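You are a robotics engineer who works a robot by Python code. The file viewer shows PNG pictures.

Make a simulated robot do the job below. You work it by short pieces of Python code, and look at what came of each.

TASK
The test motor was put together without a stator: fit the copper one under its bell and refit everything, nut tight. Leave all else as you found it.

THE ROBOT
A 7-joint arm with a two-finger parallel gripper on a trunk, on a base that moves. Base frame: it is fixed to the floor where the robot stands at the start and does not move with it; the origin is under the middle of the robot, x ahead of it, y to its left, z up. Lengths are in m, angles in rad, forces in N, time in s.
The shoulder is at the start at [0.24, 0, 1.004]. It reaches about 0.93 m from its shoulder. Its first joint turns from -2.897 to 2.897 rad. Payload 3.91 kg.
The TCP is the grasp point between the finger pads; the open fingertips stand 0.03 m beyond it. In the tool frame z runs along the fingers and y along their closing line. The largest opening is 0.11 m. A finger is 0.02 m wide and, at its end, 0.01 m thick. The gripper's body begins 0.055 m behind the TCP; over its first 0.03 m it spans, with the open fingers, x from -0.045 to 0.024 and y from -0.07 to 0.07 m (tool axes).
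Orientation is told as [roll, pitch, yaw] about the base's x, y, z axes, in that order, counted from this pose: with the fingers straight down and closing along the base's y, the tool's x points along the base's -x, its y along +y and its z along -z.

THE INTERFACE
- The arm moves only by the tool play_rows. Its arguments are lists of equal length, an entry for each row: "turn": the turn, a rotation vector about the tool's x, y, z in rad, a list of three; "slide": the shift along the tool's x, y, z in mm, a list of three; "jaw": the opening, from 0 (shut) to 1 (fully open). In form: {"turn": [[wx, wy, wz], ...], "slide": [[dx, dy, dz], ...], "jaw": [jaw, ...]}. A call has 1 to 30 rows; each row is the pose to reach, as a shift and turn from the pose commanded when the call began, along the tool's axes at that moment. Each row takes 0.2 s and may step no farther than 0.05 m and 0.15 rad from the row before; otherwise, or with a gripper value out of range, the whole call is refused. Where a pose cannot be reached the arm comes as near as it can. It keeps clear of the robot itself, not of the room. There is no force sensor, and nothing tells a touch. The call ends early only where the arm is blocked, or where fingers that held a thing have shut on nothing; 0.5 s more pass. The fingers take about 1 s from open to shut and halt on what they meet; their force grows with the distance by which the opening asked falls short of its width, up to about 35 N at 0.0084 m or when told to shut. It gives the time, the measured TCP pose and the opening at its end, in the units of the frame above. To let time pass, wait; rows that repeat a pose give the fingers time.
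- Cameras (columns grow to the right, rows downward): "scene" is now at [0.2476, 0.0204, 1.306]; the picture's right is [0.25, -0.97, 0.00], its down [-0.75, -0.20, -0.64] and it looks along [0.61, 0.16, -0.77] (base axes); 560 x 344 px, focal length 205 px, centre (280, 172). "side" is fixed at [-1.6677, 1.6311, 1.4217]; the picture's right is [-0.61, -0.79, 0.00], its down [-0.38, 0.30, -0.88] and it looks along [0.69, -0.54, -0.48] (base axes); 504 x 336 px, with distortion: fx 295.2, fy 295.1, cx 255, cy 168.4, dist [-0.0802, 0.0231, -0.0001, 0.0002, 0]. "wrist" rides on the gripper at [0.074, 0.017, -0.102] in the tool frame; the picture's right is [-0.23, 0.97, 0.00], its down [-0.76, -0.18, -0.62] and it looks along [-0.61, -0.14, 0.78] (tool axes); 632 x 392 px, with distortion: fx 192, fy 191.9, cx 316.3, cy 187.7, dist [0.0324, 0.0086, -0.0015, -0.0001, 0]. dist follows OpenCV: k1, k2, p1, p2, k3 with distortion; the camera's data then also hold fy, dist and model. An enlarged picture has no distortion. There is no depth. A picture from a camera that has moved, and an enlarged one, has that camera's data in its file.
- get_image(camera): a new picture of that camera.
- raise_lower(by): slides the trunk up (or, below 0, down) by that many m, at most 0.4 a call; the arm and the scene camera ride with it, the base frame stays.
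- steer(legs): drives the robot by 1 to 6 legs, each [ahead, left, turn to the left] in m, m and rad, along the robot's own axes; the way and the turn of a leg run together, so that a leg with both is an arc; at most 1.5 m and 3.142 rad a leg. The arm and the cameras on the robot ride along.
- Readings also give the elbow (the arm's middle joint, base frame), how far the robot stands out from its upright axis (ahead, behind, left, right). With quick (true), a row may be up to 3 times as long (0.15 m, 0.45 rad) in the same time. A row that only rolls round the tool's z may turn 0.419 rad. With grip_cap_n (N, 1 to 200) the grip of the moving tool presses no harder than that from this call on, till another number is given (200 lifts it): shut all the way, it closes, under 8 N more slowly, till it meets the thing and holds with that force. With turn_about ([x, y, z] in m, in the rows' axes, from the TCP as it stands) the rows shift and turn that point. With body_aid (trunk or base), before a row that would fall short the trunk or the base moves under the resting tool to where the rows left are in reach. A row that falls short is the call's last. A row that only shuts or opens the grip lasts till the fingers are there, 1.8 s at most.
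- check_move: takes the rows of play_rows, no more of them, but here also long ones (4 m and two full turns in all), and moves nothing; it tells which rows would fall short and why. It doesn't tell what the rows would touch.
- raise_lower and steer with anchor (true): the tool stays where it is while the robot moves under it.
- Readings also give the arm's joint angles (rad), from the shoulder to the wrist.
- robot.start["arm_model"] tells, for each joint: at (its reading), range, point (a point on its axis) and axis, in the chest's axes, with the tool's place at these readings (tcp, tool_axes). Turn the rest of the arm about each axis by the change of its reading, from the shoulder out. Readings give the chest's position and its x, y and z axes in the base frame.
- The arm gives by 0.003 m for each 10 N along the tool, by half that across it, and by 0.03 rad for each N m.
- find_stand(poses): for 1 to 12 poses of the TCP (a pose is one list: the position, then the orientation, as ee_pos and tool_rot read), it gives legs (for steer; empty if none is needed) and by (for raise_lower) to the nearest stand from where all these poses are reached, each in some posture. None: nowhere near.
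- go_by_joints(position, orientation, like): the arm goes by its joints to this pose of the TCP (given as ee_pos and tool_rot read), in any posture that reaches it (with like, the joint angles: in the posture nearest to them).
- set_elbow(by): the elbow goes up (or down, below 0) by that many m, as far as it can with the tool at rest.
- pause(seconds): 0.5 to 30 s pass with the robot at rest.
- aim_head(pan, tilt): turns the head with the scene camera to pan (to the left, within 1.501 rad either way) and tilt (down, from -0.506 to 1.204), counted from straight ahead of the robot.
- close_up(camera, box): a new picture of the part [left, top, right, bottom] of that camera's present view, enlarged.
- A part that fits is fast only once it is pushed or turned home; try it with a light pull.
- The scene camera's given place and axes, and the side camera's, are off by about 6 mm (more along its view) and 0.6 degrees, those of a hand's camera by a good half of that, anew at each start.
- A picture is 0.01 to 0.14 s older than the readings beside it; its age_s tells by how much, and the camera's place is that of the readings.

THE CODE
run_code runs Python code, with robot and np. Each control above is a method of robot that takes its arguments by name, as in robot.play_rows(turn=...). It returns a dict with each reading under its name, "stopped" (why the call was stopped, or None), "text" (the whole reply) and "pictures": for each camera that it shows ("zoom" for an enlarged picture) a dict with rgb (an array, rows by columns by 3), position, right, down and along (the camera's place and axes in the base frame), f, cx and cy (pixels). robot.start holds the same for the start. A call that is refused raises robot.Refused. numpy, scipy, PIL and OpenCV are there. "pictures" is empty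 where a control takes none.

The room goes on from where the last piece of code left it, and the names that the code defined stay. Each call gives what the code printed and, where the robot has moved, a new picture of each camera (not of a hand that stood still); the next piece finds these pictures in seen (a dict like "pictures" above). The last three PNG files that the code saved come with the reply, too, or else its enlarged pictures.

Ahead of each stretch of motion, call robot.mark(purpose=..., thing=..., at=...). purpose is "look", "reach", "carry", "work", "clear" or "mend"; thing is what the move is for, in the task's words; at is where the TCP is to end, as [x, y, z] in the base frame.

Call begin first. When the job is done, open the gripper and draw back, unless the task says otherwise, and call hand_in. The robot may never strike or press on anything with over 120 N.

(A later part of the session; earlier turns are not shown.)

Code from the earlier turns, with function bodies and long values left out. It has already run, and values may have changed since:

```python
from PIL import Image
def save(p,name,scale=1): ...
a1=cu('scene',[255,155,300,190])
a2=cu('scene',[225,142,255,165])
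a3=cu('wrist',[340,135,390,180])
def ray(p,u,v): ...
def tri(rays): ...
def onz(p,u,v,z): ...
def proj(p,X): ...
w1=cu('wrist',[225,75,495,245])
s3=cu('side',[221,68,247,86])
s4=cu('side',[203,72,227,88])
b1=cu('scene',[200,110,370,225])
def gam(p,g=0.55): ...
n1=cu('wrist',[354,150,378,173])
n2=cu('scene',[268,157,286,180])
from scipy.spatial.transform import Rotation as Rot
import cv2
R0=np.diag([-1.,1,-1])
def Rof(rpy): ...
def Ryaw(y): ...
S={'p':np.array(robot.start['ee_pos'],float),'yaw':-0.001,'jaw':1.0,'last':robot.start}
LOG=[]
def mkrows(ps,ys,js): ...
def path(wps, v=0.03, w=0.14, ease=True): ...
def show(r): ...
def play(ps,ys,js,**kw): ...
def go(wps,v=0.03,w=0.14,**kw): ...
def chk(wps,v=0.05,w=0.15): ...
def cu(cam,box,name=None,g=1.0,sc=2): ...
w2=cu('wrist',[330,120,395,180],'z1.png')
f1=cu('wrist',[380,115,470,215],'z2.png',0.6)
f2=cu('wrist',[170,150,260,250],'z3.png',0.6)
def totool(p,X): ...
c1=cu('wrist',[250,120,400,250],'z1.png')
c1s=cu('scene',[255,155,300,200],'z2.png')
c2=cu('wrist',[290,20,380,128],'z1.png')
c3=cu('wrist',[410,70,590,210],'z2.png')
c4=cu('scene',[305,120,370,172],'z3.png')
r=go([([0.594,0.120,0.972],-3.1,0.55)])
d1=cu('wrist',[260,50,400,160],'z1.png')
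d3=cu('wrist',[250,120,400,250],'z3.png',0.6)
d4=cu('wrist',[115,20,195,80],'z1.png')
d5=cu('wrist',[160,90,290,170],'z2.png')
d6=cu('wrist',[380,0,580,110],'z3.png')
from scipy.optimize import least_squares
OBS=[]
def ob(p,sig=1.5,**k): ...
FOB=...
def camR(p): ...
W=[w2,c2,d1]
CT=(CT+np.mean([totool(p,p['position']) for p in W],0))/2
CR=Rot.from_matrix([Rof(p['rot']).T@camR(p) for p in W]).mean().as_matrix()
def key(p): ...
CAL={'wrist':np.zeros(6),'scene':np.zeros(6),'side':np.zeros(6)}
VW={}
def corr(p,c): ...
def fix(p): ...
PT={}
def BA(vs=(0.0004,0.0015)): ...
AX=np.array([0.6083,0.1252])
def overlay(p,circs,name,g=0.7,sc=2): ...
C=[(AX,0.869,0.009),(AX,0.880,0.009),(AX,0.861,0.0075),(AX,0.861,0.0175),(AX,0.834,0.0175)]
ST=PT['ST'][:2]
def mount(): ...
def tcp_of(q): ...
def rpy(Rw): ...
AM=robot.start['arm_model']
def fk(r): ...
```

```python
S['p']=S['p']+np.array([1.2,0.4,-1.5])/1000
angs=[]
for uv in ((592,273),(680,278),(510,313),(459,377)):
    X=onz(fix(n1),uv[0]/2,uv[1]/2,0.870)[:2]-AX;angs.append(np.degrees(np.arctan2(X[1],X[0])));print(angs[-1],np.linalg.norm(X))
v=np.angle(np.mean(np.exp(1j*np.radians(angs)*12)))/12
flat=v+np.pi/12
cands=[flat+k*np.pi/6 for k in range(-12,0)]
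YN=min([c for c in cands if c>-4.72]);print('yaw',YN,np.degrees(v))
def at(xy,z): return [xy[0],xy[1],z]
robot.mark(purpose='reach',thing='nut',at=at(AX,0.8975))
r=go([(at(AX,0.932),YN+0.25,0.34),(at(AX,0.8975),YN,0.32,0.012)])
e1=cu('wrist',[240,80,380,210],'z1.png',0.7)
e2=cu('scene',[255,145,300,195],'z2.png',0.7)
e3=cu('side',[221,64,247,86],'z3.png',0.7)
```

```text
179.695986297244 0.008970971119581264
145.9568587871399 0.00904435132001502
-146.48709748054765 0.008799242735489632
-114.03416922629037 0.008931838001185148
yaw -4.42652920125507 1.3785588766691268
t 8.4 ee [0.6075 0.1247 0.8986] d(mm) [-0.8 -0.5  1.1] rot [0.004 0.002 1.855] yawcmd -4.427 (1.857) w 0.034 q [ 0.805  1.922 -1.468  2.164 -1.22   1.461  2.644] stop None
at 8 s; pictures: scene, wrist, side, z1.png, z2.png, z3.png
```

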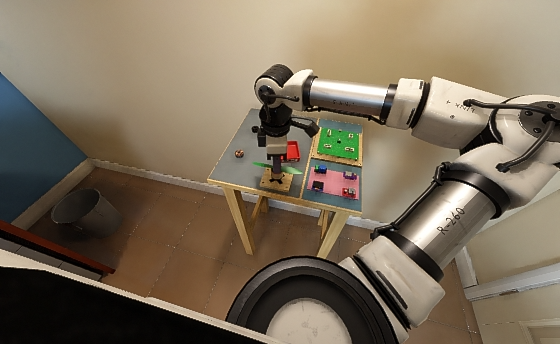

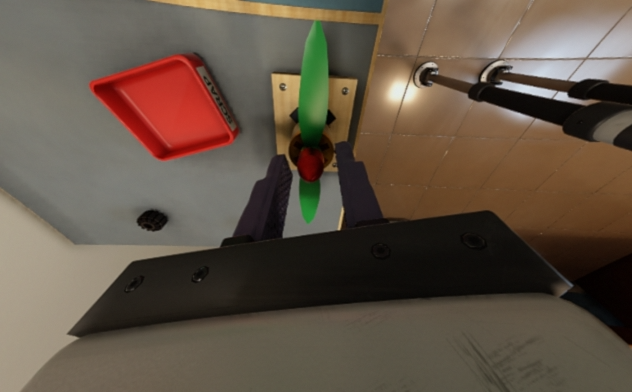

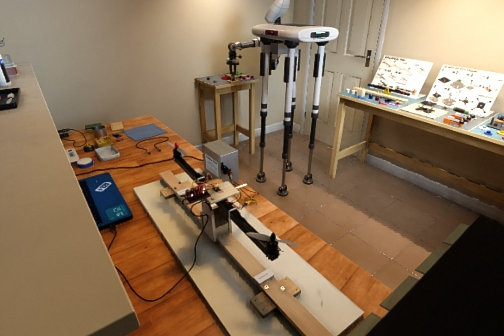

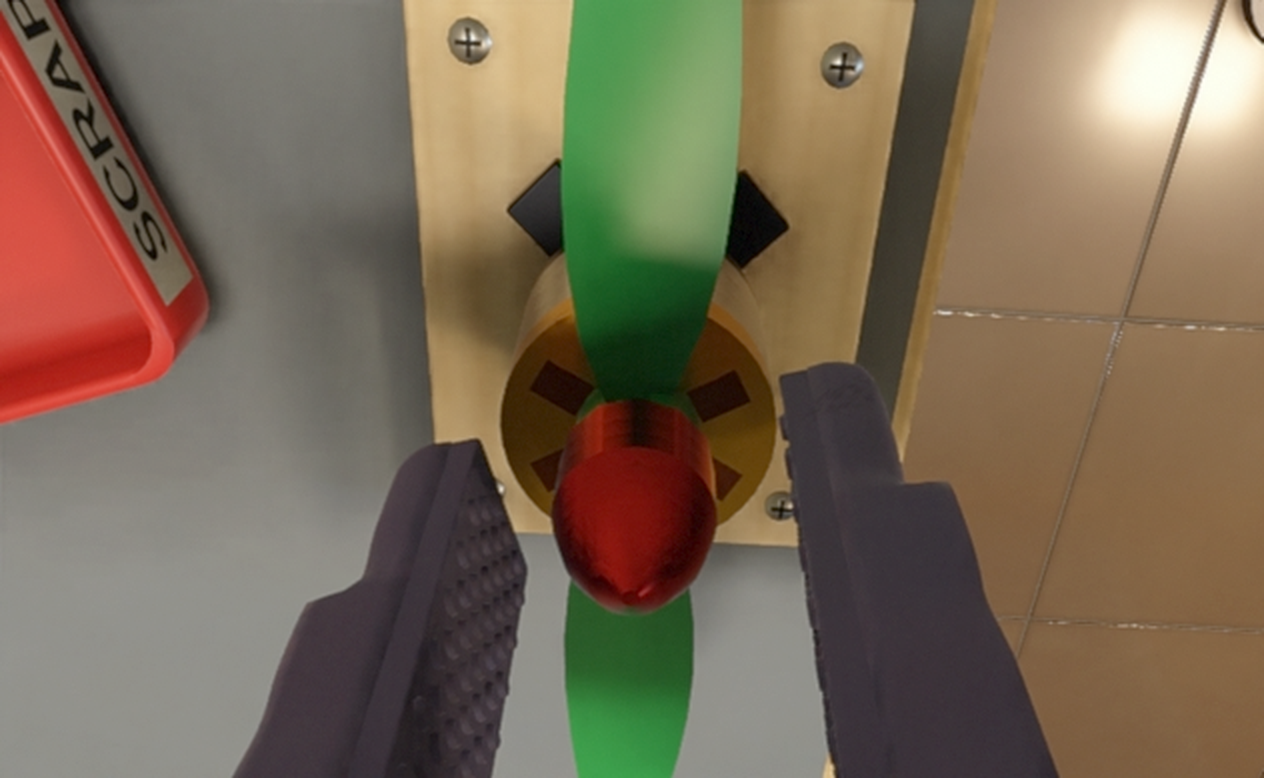

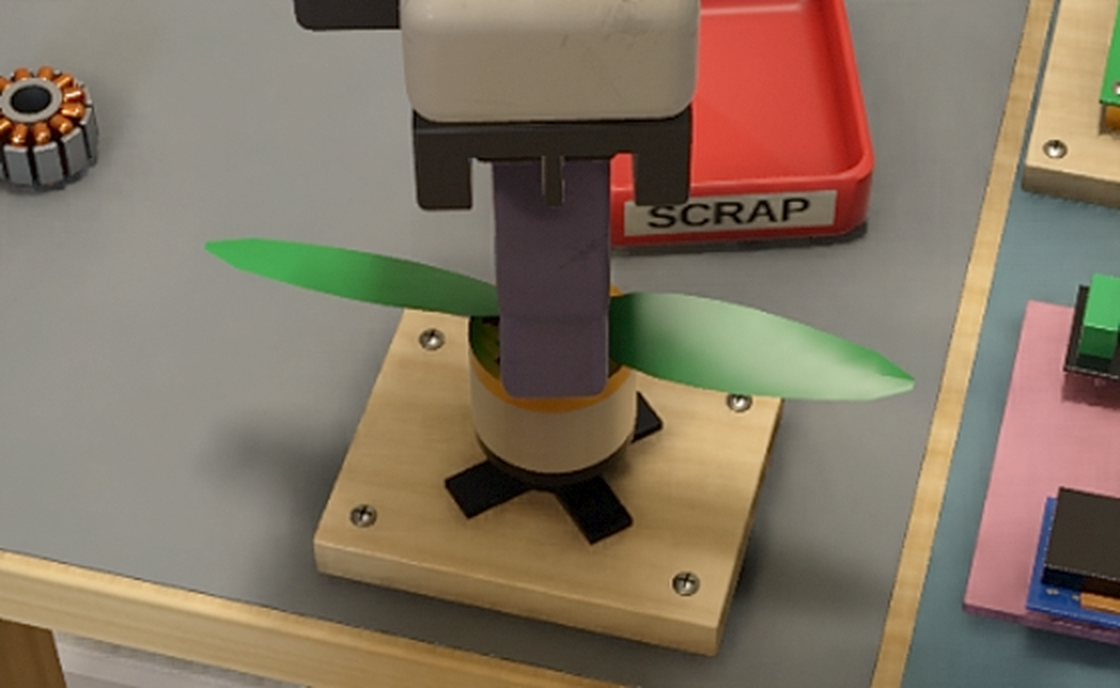

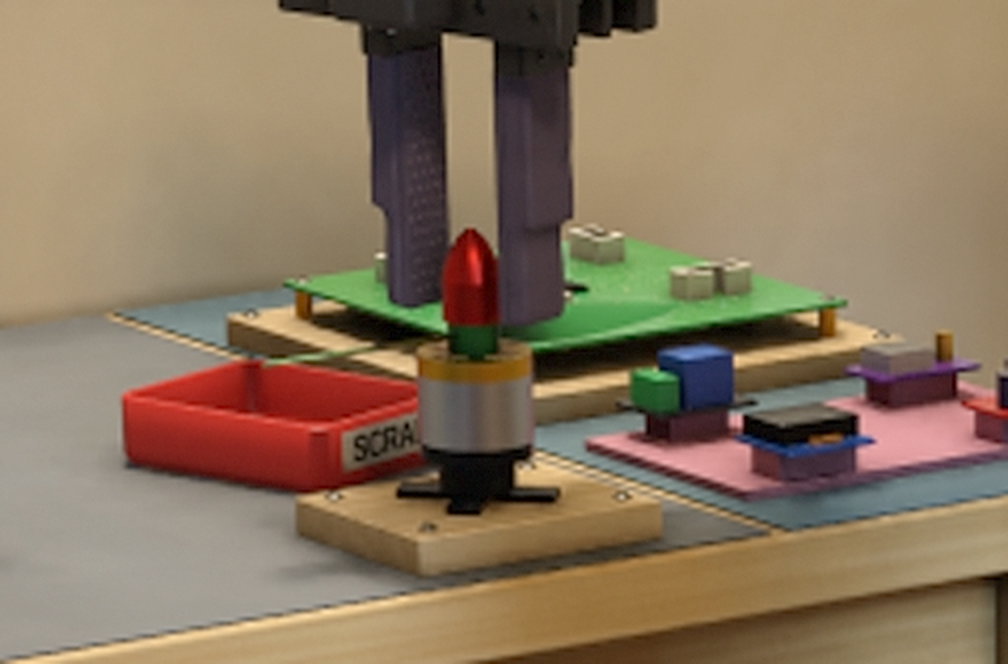

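```python
ob(e1,BR=(469,41),FR=(843,66),FL=(781,507));ob(e1,3,tip=(633,598))
FOB+=[(e1,(779,376),1,1,.0346),(e1,(480,438),1,-1,.0346),(e1,(527,568),-1,-1,.0346)]
W.append(e1)
sol=BA()
for p in W:
    t,Rw=tcp_of(fix(p));print(t,(t-p['cmd'][0])*1000,(t-p['ee'])*1000,rpy(Rw),p['rot'])
print(fk(r)[0])
```

```text
rms 0.47107383312929557 max 1.7396861647676443
{'wrist': array([ 0.0028,  0.0017,  0.0052,  0.0056,  0.0003, -0.0063]), 'scene': array([-0.0041,  0.0021, -0.008 ,  0.0004,  0.0057,  0.0034]), 'side': array([ 0.0007,  0.0003,  0.0018, -0.0058, -0.0001, -0.0064])}
finger [0.0097 0.024  0.0008] [0.0002 0.0024 0.0003]
[-0.0001  0.0001  0.0001 -0.0003 -0.     -0.0007]
[-0.0002  0.     -0.0005  0.0004 -0.0012  0.0003]
[-0.0003  0.0001 -0.     -0.     -0.0003 -0.0001]
[ 0.0004 -0.0002  0.0005  0.0005  0.0007  0.0004]
BL [0.6338 0.1611 0.8183] [0.0004 0.0004 0.0025]
BR [0.6339 0.0892 0.8182] [0.0004 0.0003 0.0025]
CAP [ 0.6042 -0.0772  0.8307] [0.0006 0.0007 0.0025]
DFL [0.5621 0.0469 0.8053] [0.0004 0.0004 0.0025]
DFR [0.5622 0.0404 0.8052] [0.0004 0.0004 0.0025]
FL [0.5818 0.1611 0.8183] [0.0003 0.0003 0.0025]
FR [0.5819 0.0891 0.8182] [0.0003 0.0003 0.0025]
P1 [0.7449 0.0192 0.8273] [0.0009 0.0007 0.0026]
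P3 [ 0.8719 -0.1072  0.8262] [0.0016 0.0012 0.0028]
PL [0.6079 0.2013 0.8664] [0.0005 0.0005 0.0025]
PR [0.6082 0.0492 0.8663] [0.0005 0.0004 0.0025]
ST [0.6779 0.2755 0.8238] [0.0006 0.0007 0.0025]
TFL [0.5618 0.3351 0.8053] [0.0007 0.0007 0.0025]
TFR [ 0.5625 -0.1283  0.8053] [0.0007 0.0008 0.0025]
W1 [0.732  0.0323 0.8153] [0.0008 0.0006 0.0026]
W2 [0.8841 0.0322 0.8153] [0.0014 0.001  0.0027]
W3 [ 0.7325 -0.12    0.8153] [0.0012 0.001  0.0027]
tip [0.608  0.1251 0.898 ] [0.0003 0.0003 0.0024]
[0.4778 0.0597 1.0831] [ 0.6797  0.3835 -0.321 ] [ 0.6797  0.3835 -0.321 ] [-0.0005  0.0004 -0.0003] [-0.001  0.    -0.001]
[0.5765 0.1101 1.0035] [ 1.4648  0.1396 -1.4899] [-1.4352  0.2396 -0.1899] [-0.0057 -0.0049 -1.6046] [-0.005 -0.004 -1.603]
[0.595  0.1204 0.9705] [ 0.9881  0.4212 -1.5321] [-0.1119 -1.3788 -0.6321] [-0.003  -0.0048 -3.1014] [-0.003 -0.006 -3.102]
[0.6068 0.1249 0.8974] [-1.5477 -0.2528 -0.0976] [-0.7477  0.2472 -1.1976] [ 0.0022 -0.0003  1.8551] [0.004 0.002 1.855]
[0.6069 0.1257 0.8973]
at 8 s; pictures: none, as the robot has not moved
```

```python
AX=np.array([0.6079,0.1251]);FT=0.024
S['p']=S['p']+np.array([-1.0,-0.1,0])/1000
robot.mark(purpose='work',thing='nut',at=at(AX,0.898))
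r=play([np.array(at(AX,0.8972))],[YN],[0.0])
g0=cu('wrist',[265,80,365,190],'z1.png',0.7)
r=go([(at(AX,0.8975),-2.9,0.0)])
g1=cu('wrist',[240,80,380,210],'z2.png',0.7)
g2=cu('scene',[262,152,294,186],'z3.png',0.7)
```

```text
t 9.4 ee [0.606  0.1262 0.8988] d(mm) [-1.9  1.1  1.6] rot [0.004 0.002 1.855] yawcmd -4.427 (1.857) w 0.0173 q [ 0.803  1.922 -1.47   2.159 -1.222  1.461  2.642] stop None
t 12.4 ee [0.606  0.1261 0.8991] d(mm) [-1.9  1.   1.6] rot [ 0.003 -0.001 -2.903] yawcmd -2.900 (-2.900) w 0.017 q [ 0.775  1.742 -1.379  2.161 -1.321  1.637  1.171] stop None
at 12 s; pictures: scene, wrist, side, z1.png, z2.png, z3.png
```

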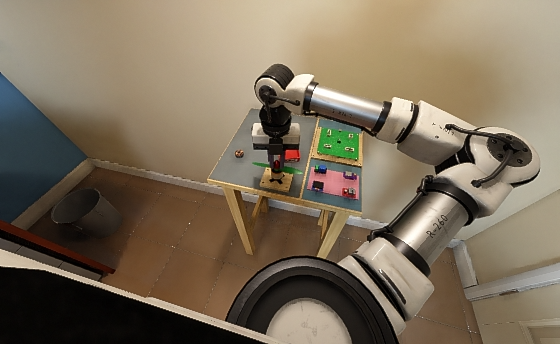

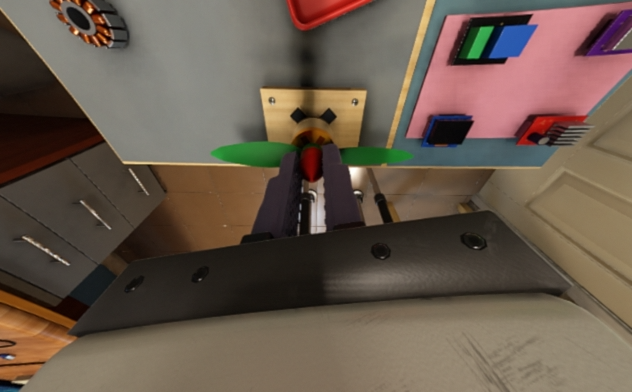

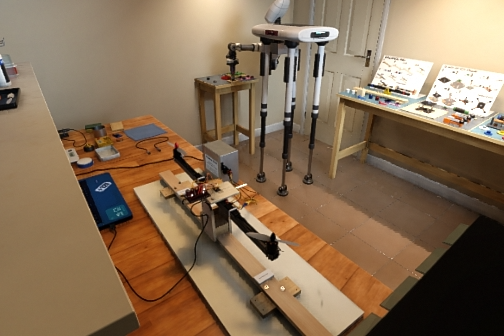

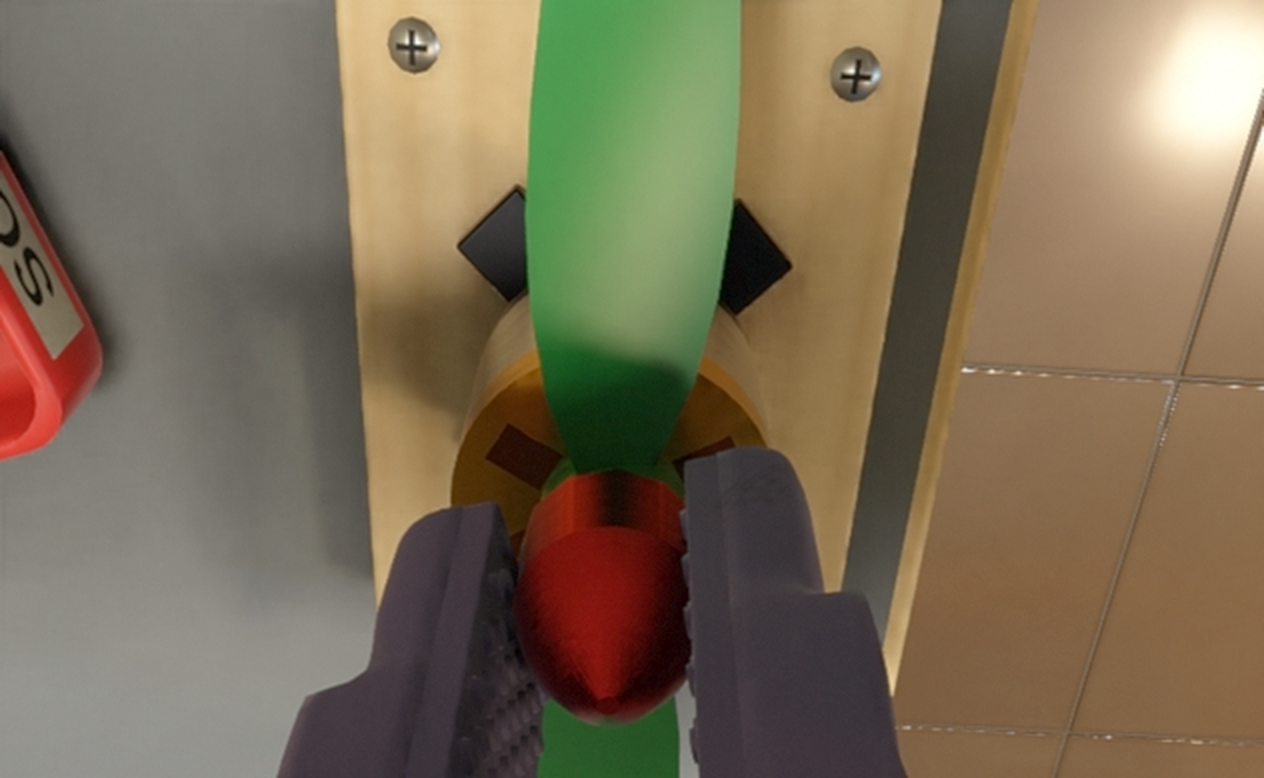

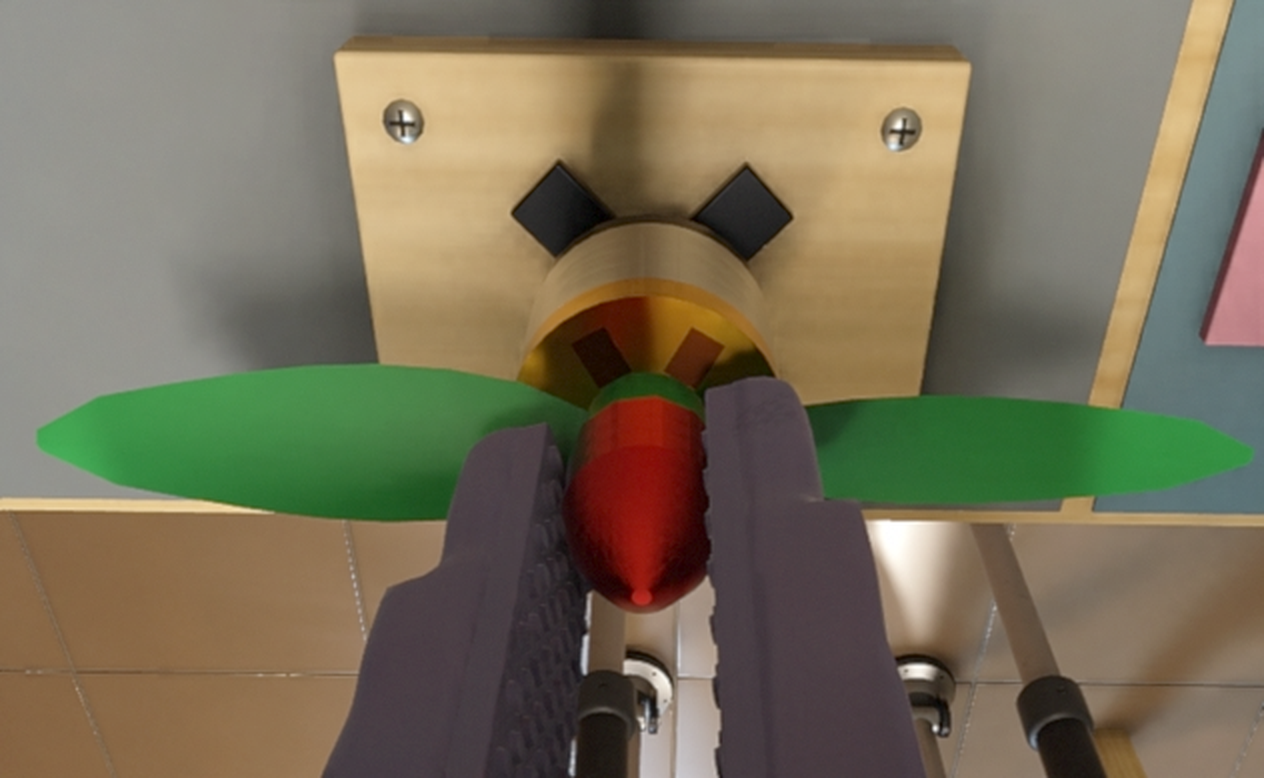

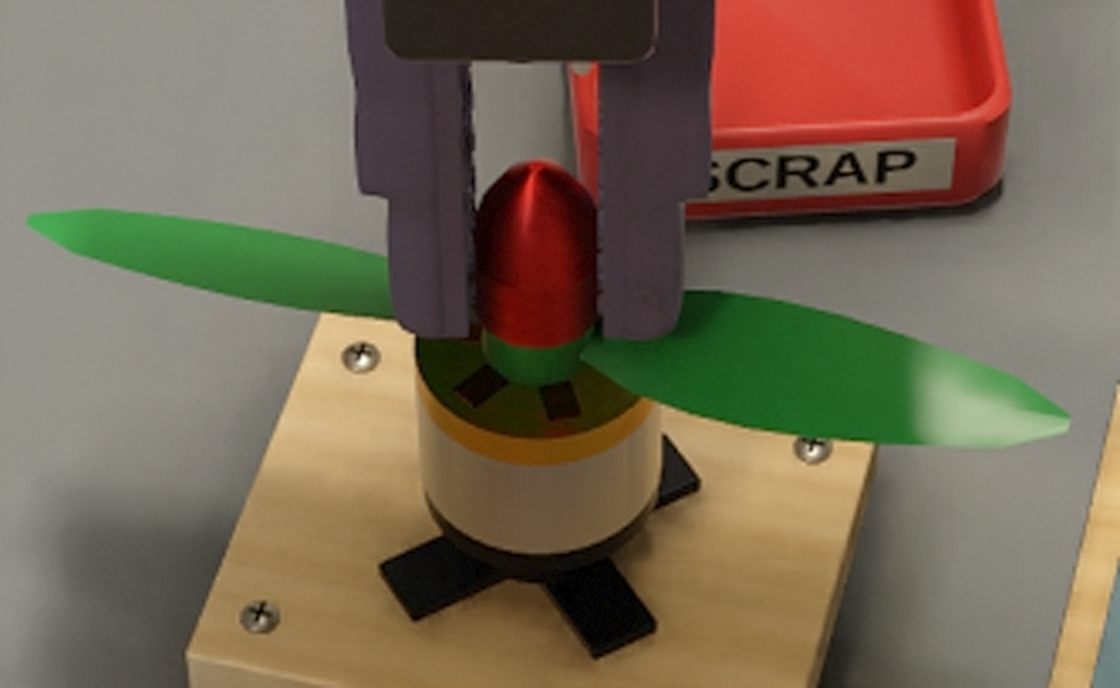

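```python
def onaxis(q,u,v,xy=None):
    xy=AX if xy is None else xy
    o,d=ray(q,u/2,v/2);t=(xy-o[:2])@d[:2]/(d[:2]@d[:2]);X=o+t*d;return X
print(onaxis(fix(n2),555,89),onaxis(fix(g2),535,159))
def pnp(p,sig=1.5,vs=(0.0006,0.0015),**k):
    def res(x):
        o,R=corr(p,CAL['wrist']+x);out=[]
        for n,uv in k.items():
            q=R.T@(PT[n]-o);out+=list((2*(np.array([p['cx'],p['cy']])+p['f']*q[:2]/q[2])-uv)/sig)
        return np.r_[out,x/([vs[0]]*3+[vs[1]]*3)]
    s=least_squares(res,np.zeros(6),x_scale=.001);VW[key(p)]=s.x
    t,Rw=tcp_of(fix(p));print('tcp',t,'d',np.round((t-p['cmd'][0])*1000,2),rpy(Rw),'res',np.abs(s.fun).max().round(2));return t,Rw
pnp(g0,BR=(413,46),FR=(856,75));pnp(g1,BL=(403,122),BR=(902,130),DFL=(1061,511),DFR=(1094,511))
print(onaxis(fix(g0),606,705),onaxis(fix(g1),642,597))
for l in LOG[-3:]: print(fk(l[2])[0])
for p in (g0,g1):
    q=dict(p);o,R=corr(p,CAL['wrist']);q['position']=o;q['right'],q['down'],q['along']=R.T;print(tcp_of(q)[0])
g3=cu('wrist',[290,130,335,185],'z1.png',0.6)
g4=cu('side',[221,64,247,86],'z2.png',0.7)
g5=cu('wrist',[40,0,140,60],'z3.png',0.8)
```

```text
[0.6079 0.125  0.8995] [0.6079 0.1251 0.9001]
tcp [0.6079 0.1254 0.8968] d [-0.    0.31 -0.36] [ 0.0029 -0.0005  1.8551] res 0.51
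tcp [0.6075 0.1252 0.897 ] d [-0.45  0.07 -0.51] [ 0.0023 -0.0019 -2.9024] res 1.31
[0.6082 0.1251 0.8973] [0.6079 0.1252 0.8979]
[0.6069 0.1257 0.8973]
[0.6088 0.1259 0.8972]
[0.6081 0.1258 0.8971]
[0.6077 0.1258 0.8967]
[0.6067 0.1249 0.8966]
at 12 s; pictures: z1.png, z2.png, z3.png
```

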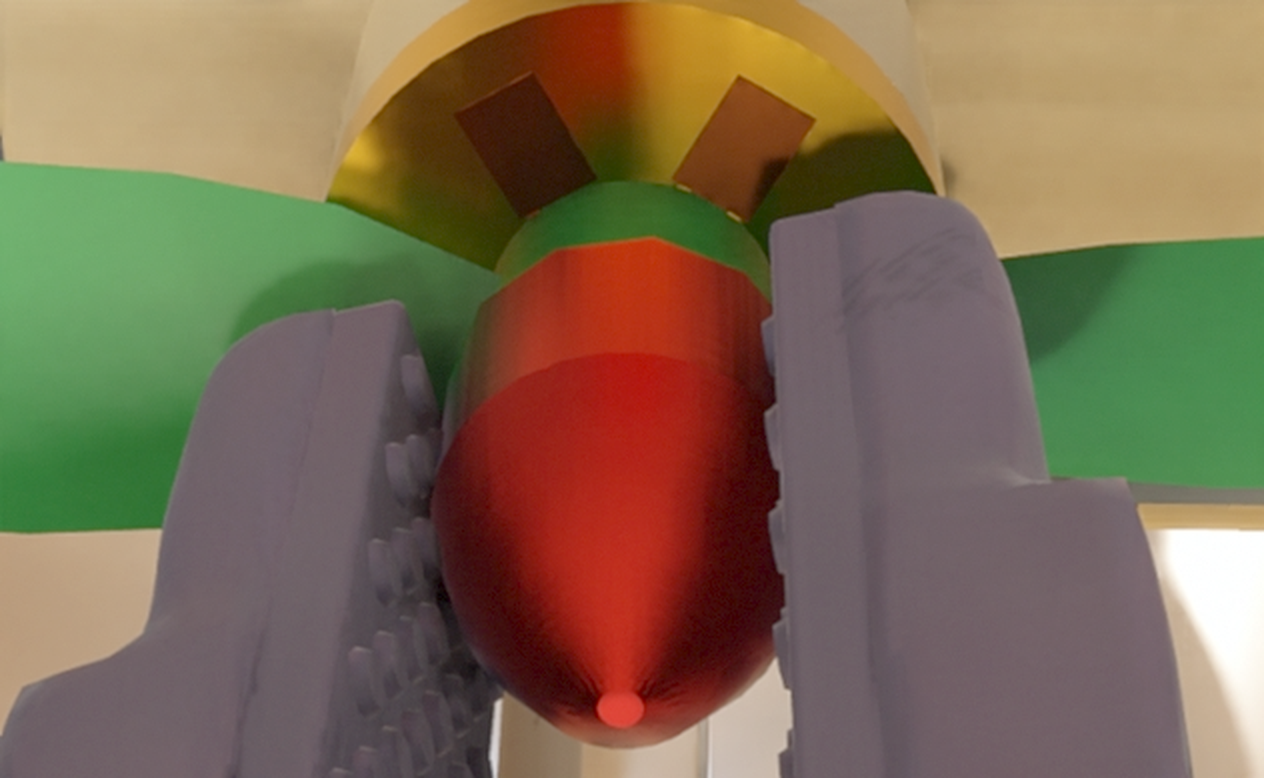

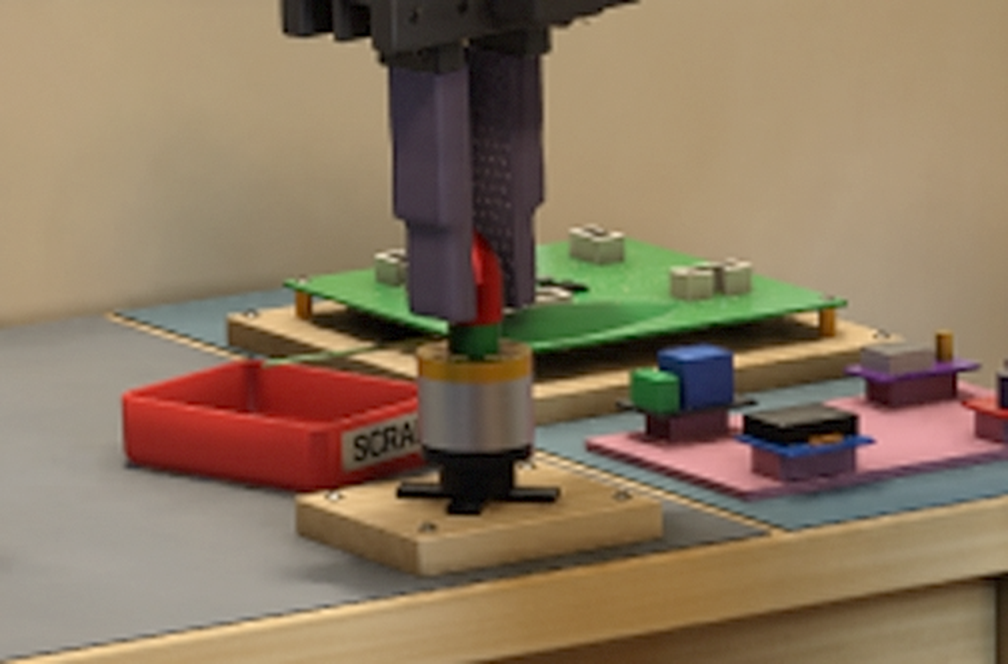

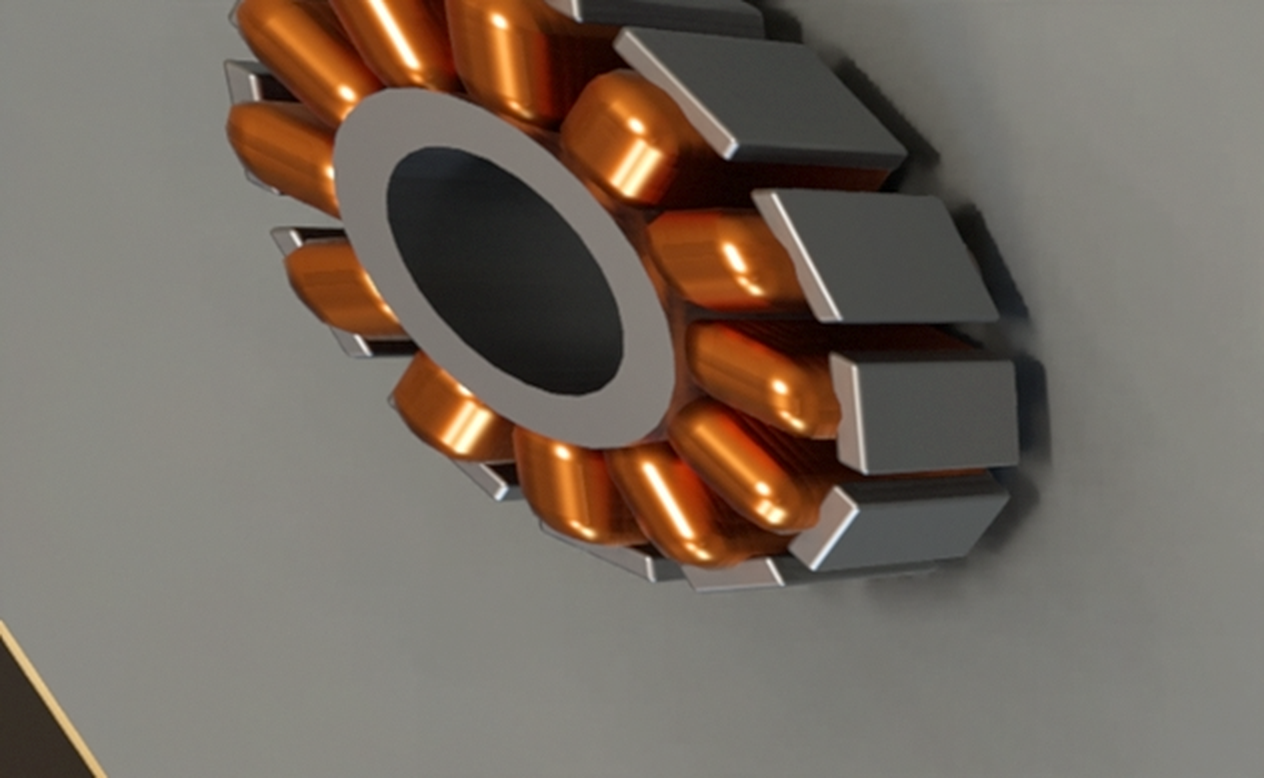

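```python
def st():
    r=S['last'];p_=fk(r)[0]-np.array([0.0004,0.0007,0.0]);print('fk',p_,'d',np.round((p_-S['p'])*1000,2));return p_
r=go([(at(AX,0.9005),-0.9,0.0)]);st()
h1=cu('wrist',[240,80,380,210],'z1.png',0.7)
h3=cu('wrist',[290,130,335,185],'z2.png',0.6)
h4=cu('side',[221,64,247,86],'z3.png',0.7)
```

```text
t 15.8 ee [0.6085 0.1258 0.8986] d(mm) [ 0.6  0.7 -1.9] rot [-0.007  0.001 -0.896] yawcmd -0.900 (-0.900) w 0.017 q [ 0.761  1.682 -1.347  2.159 -1.349  1.696 -0.822] stop None
fk [0.6078 0.1258 0.8979] d [-0.1   0.72 -2.63]
at 16 s; pictures: scene, wrist, side, z1.png, z2.png, z3.png
```

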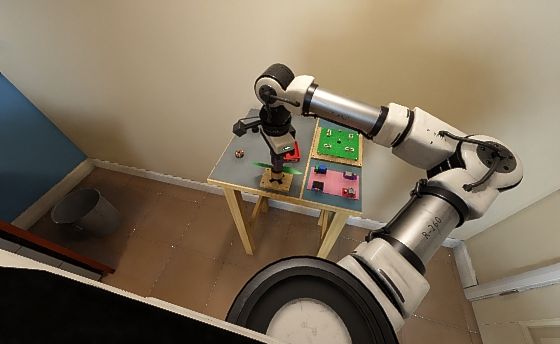

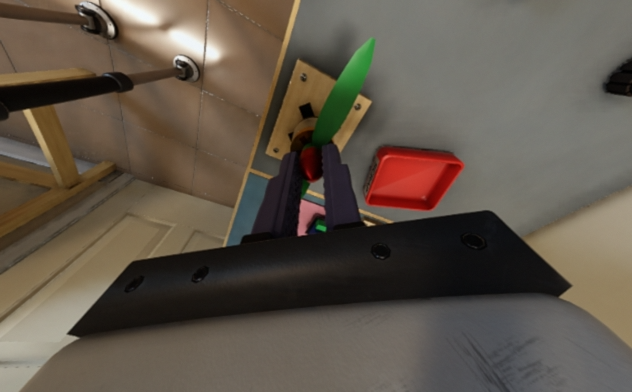

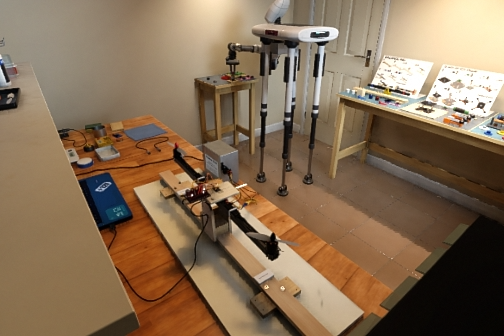

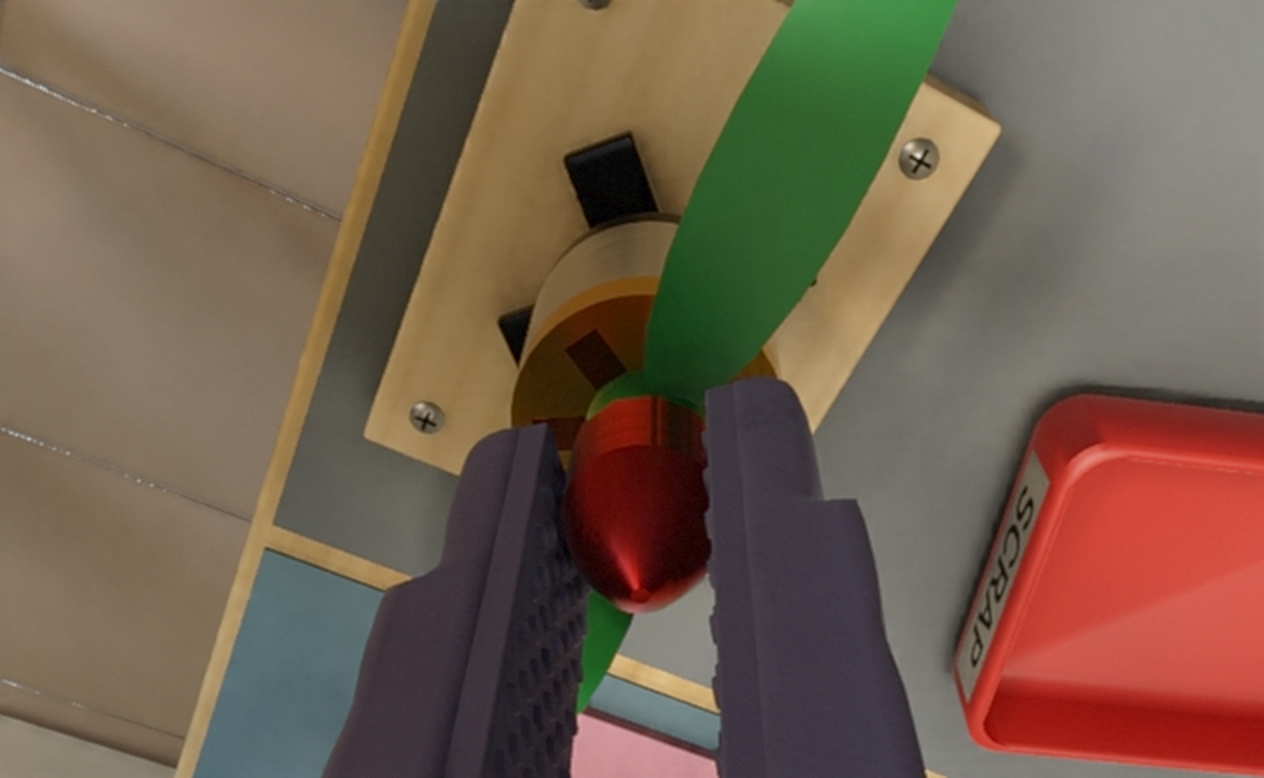

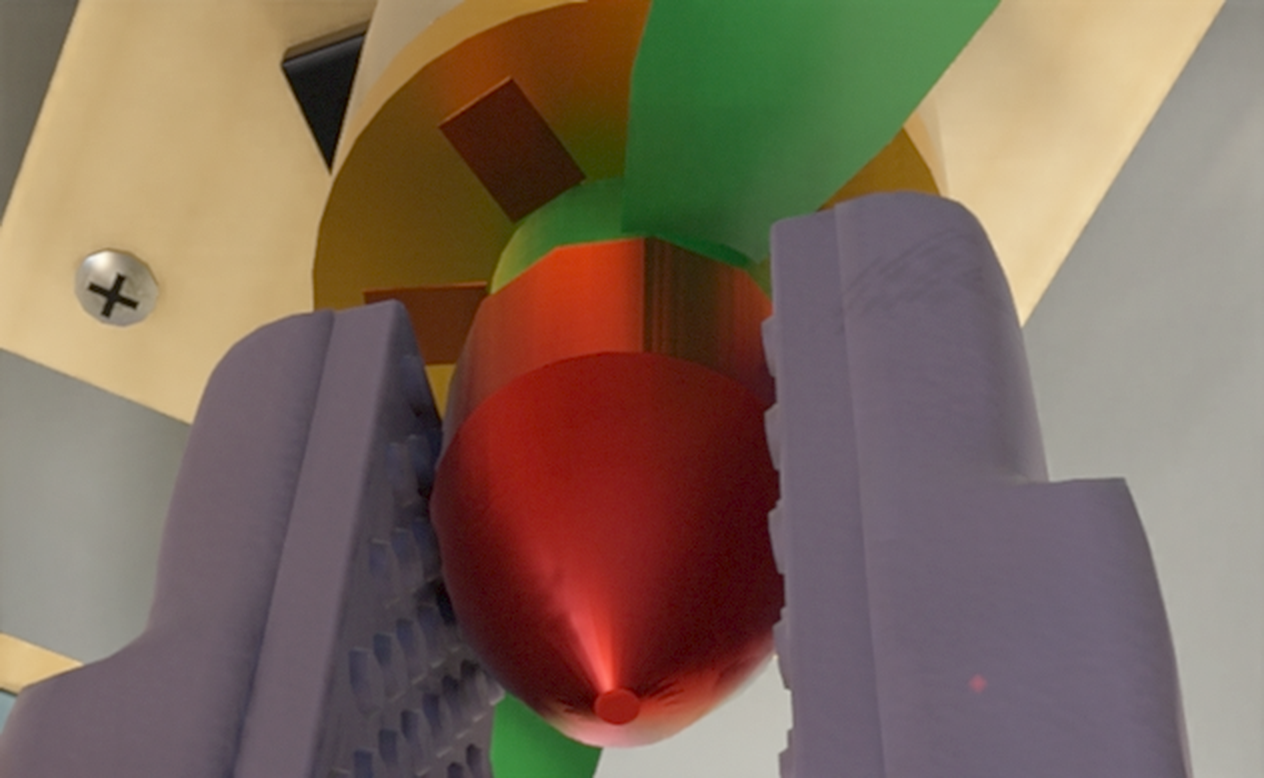

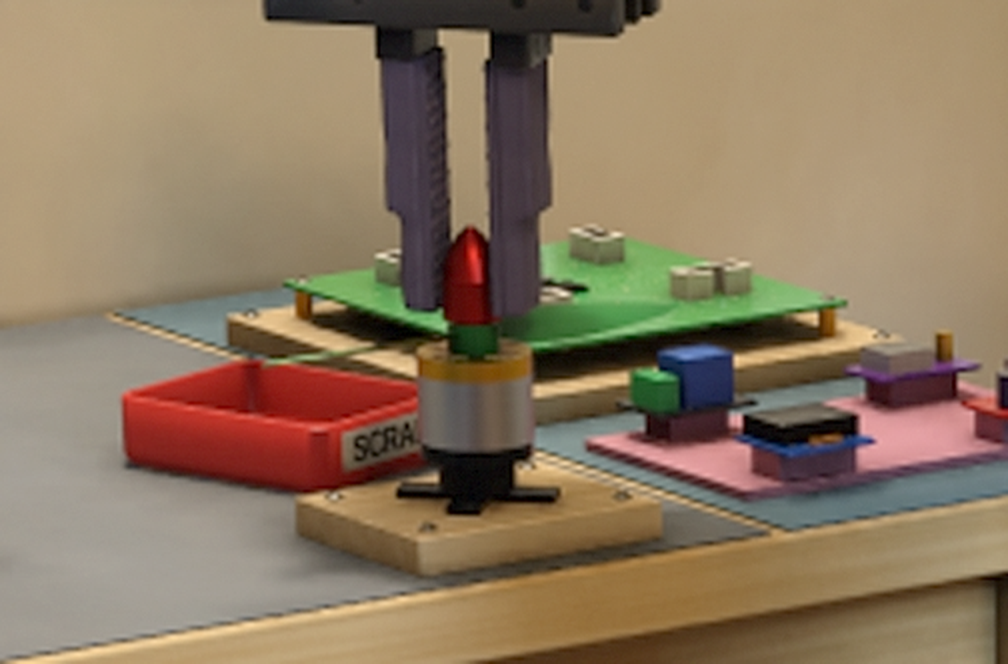

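```python
r=go([(at(AX,0.9008),1.17,0.0)]);st()
h1=cu('wrist',[240,70,380,200],'z1.png',0.7)
h3=cu('wrist',[290,130,335,185],'z2.png',0.6)
h4=cu('side',[221,64,247,86],'z3.png',0.7)
print(r['text'])
```

```text
t 19.1 ee [0.6085 0.1257 0.8991] d(mm) [ 0.6  0.6 -1.7] rot [0.001 0.002 1.173] yawcmd 1.170 (1.170) w 0.017 q [ 0.749  1.628 -1.316  2.159 -1.375  1.752 -2.88 ] stop None
fk [0.6078 0.1255 0.8981] d [-0.08  0.35 -2.71]
time: 19.1
ee_pos: [0.6085, 0.1257, 0.8991]
tool_rot: [0.001, 0.002, 1.173]
width: 0.017
joint angles: [0.749, 1.628, -1.316, 2.159, -1.375, 1.752, -2.88]
elbow: [0.5265, -0.2173, 1.0348]
joints allow a turn about the tool's z of: [5.934, 0.0]
trunk travel left (down, up): [-0.519, 0.163]
robot x, y, heading: [-0.0033, -0.0038, 0.001]
stands out: [0.669, 0.34, 0.34, 0.34]
chest position: [0.1408, 0.0009, 1.0034]
chest axes: [[1.0, 0.0, -0.0007], [0.0, 1.0, -0.0001], [0.0007, 0.0001, 1.0]]
head pan, tilt: [0.257, 0.881]
at 19 s; pictures: scene, wrist, side, z1.png, z2.png, z3.png
```

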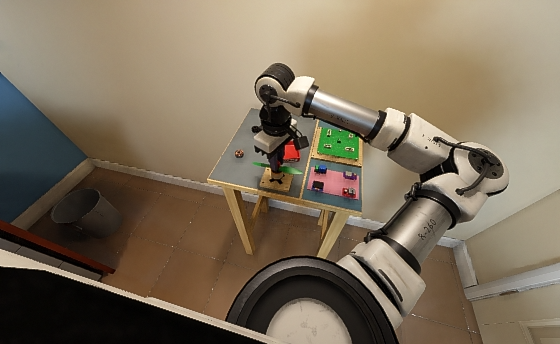

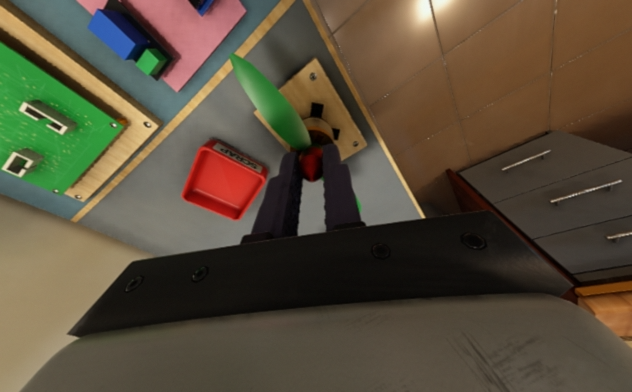

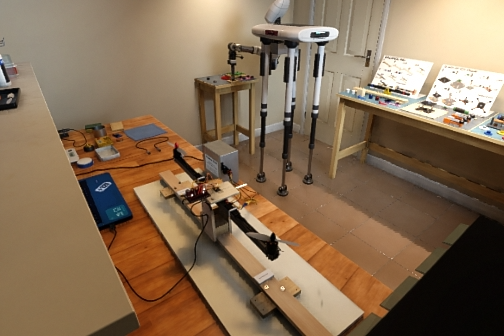

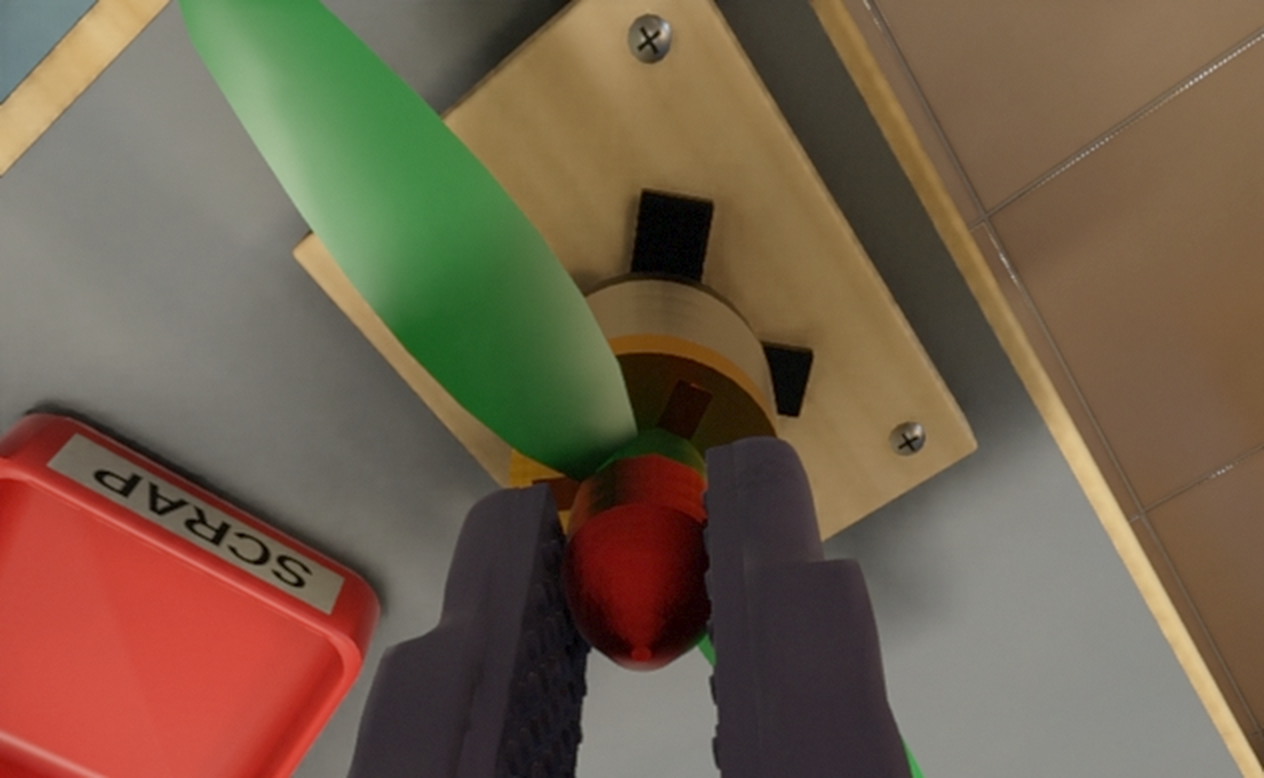

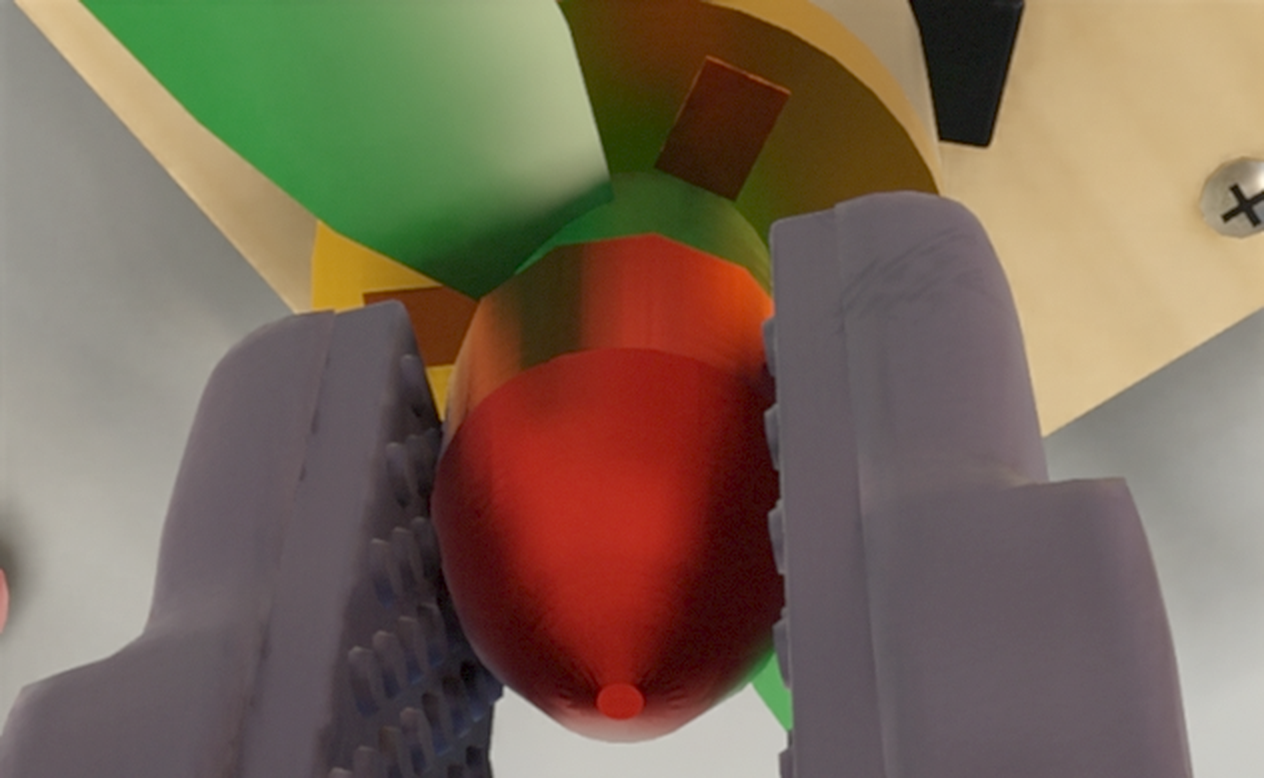

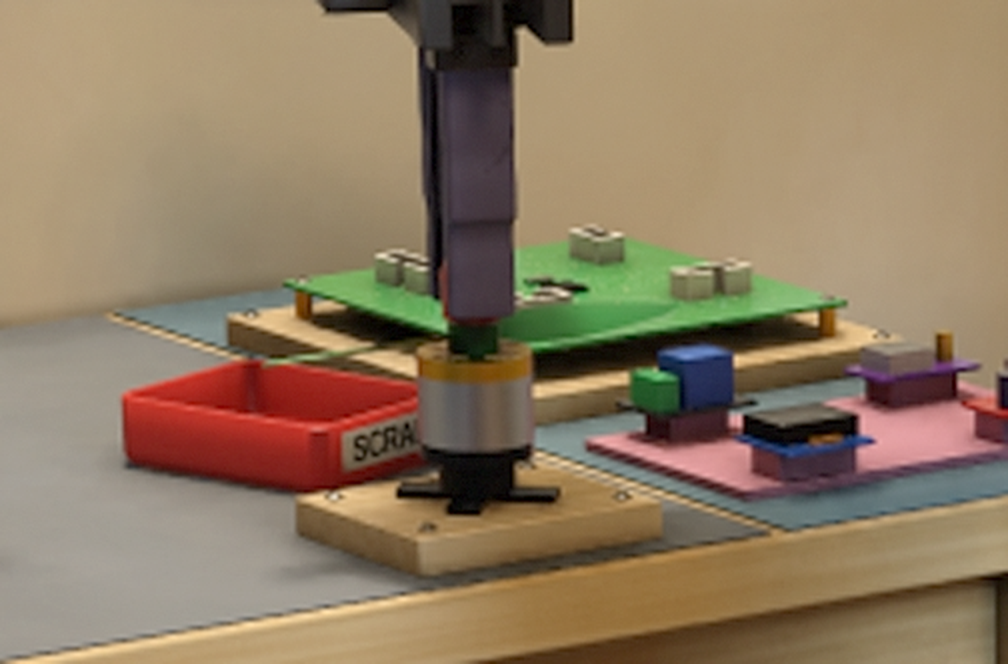

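```python
TURN=1.17-YN
def rewind(yaw,z,jaw=0.28):
    n=int(np.ceil(abs(yaw-S['yaw'])/0.40));p=np.array(at(AX,z))
    play([p],[S['yaw']],[jaw])
    ys=list(np.linspace(S['yaw'],yaw,n+1)[1:])
    return play([p]*n,ys,[jaw]*n)
robot.mark(purpose='work',thing='nut',at=at(AX,0.899))
r=rewind(-4.55,0.8982);st()
r=play([S['p']],[S['yaw']],[0.0]);st()
r=go([(at(AX,0.9012),-3.0,0.0)]);st()
h3=cu('wrist',[290,130,335,185],'z2.png',0.6)
h4=cu('side',[221,64,247,86],'z3.png',0.7)
h2=cu('scene',[262,152,294,186],'z1.png',0.7)
```

```text
t 20.4 ee [0.6081 0.1258 0.8994] d(mm) [0.2 0.7 1.2] rot [0.001 0.002 1.175] yawcmd 1.170 (1.170) w 0.031 q [ 0.747  1.63  -1.316  2.154 -1.375  1.752 -2.883] stop None
t 23.9 ee [0.6076 0.1265 0.8991] d(mm) [-0.3  1.4  0.9] rot [-0.002 -0.002  1.729] yawcmd -4.550 (1.733) w 0.031 q [ 0.803  1.906 -1.456  2.162 -1.232  1.475  2.777] stop None
fk [0.608  0.1259 0.8985] d [0.15 0.83 0.26]
t 24.6 ee [0.6075 0.1265 0.8994] d(mm) [-0.4  1.4  1.2] rot [-0.004 -0.003  1.738] yawcmd -4.550 (1.733) w 0.018 q [ 0.803  1.906 -1.454  2.162 -1.232  1.475  2.768] stop None
fk [0.608  0.1263 0.8992] d [0.11 1.21 1.03]
t 27.4 ee [0.6076 0.1255 0.9002] d(mm) [-0.3  0.4 -1. ] rot [ 0.002 -0.006 -2.996] yawcmd -3.000 (-3.000) w 0.0175 q [ 0.773  1.735 -1.37   2.159 -1.318  1.648  1.267] stop None
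fk [0.6071 0.1253 0.8995] d [-0.77  0.25 -1.7 ]
at 27 s; pictures: scene, wrist, side, z2.png, z3.png, z1.png
```

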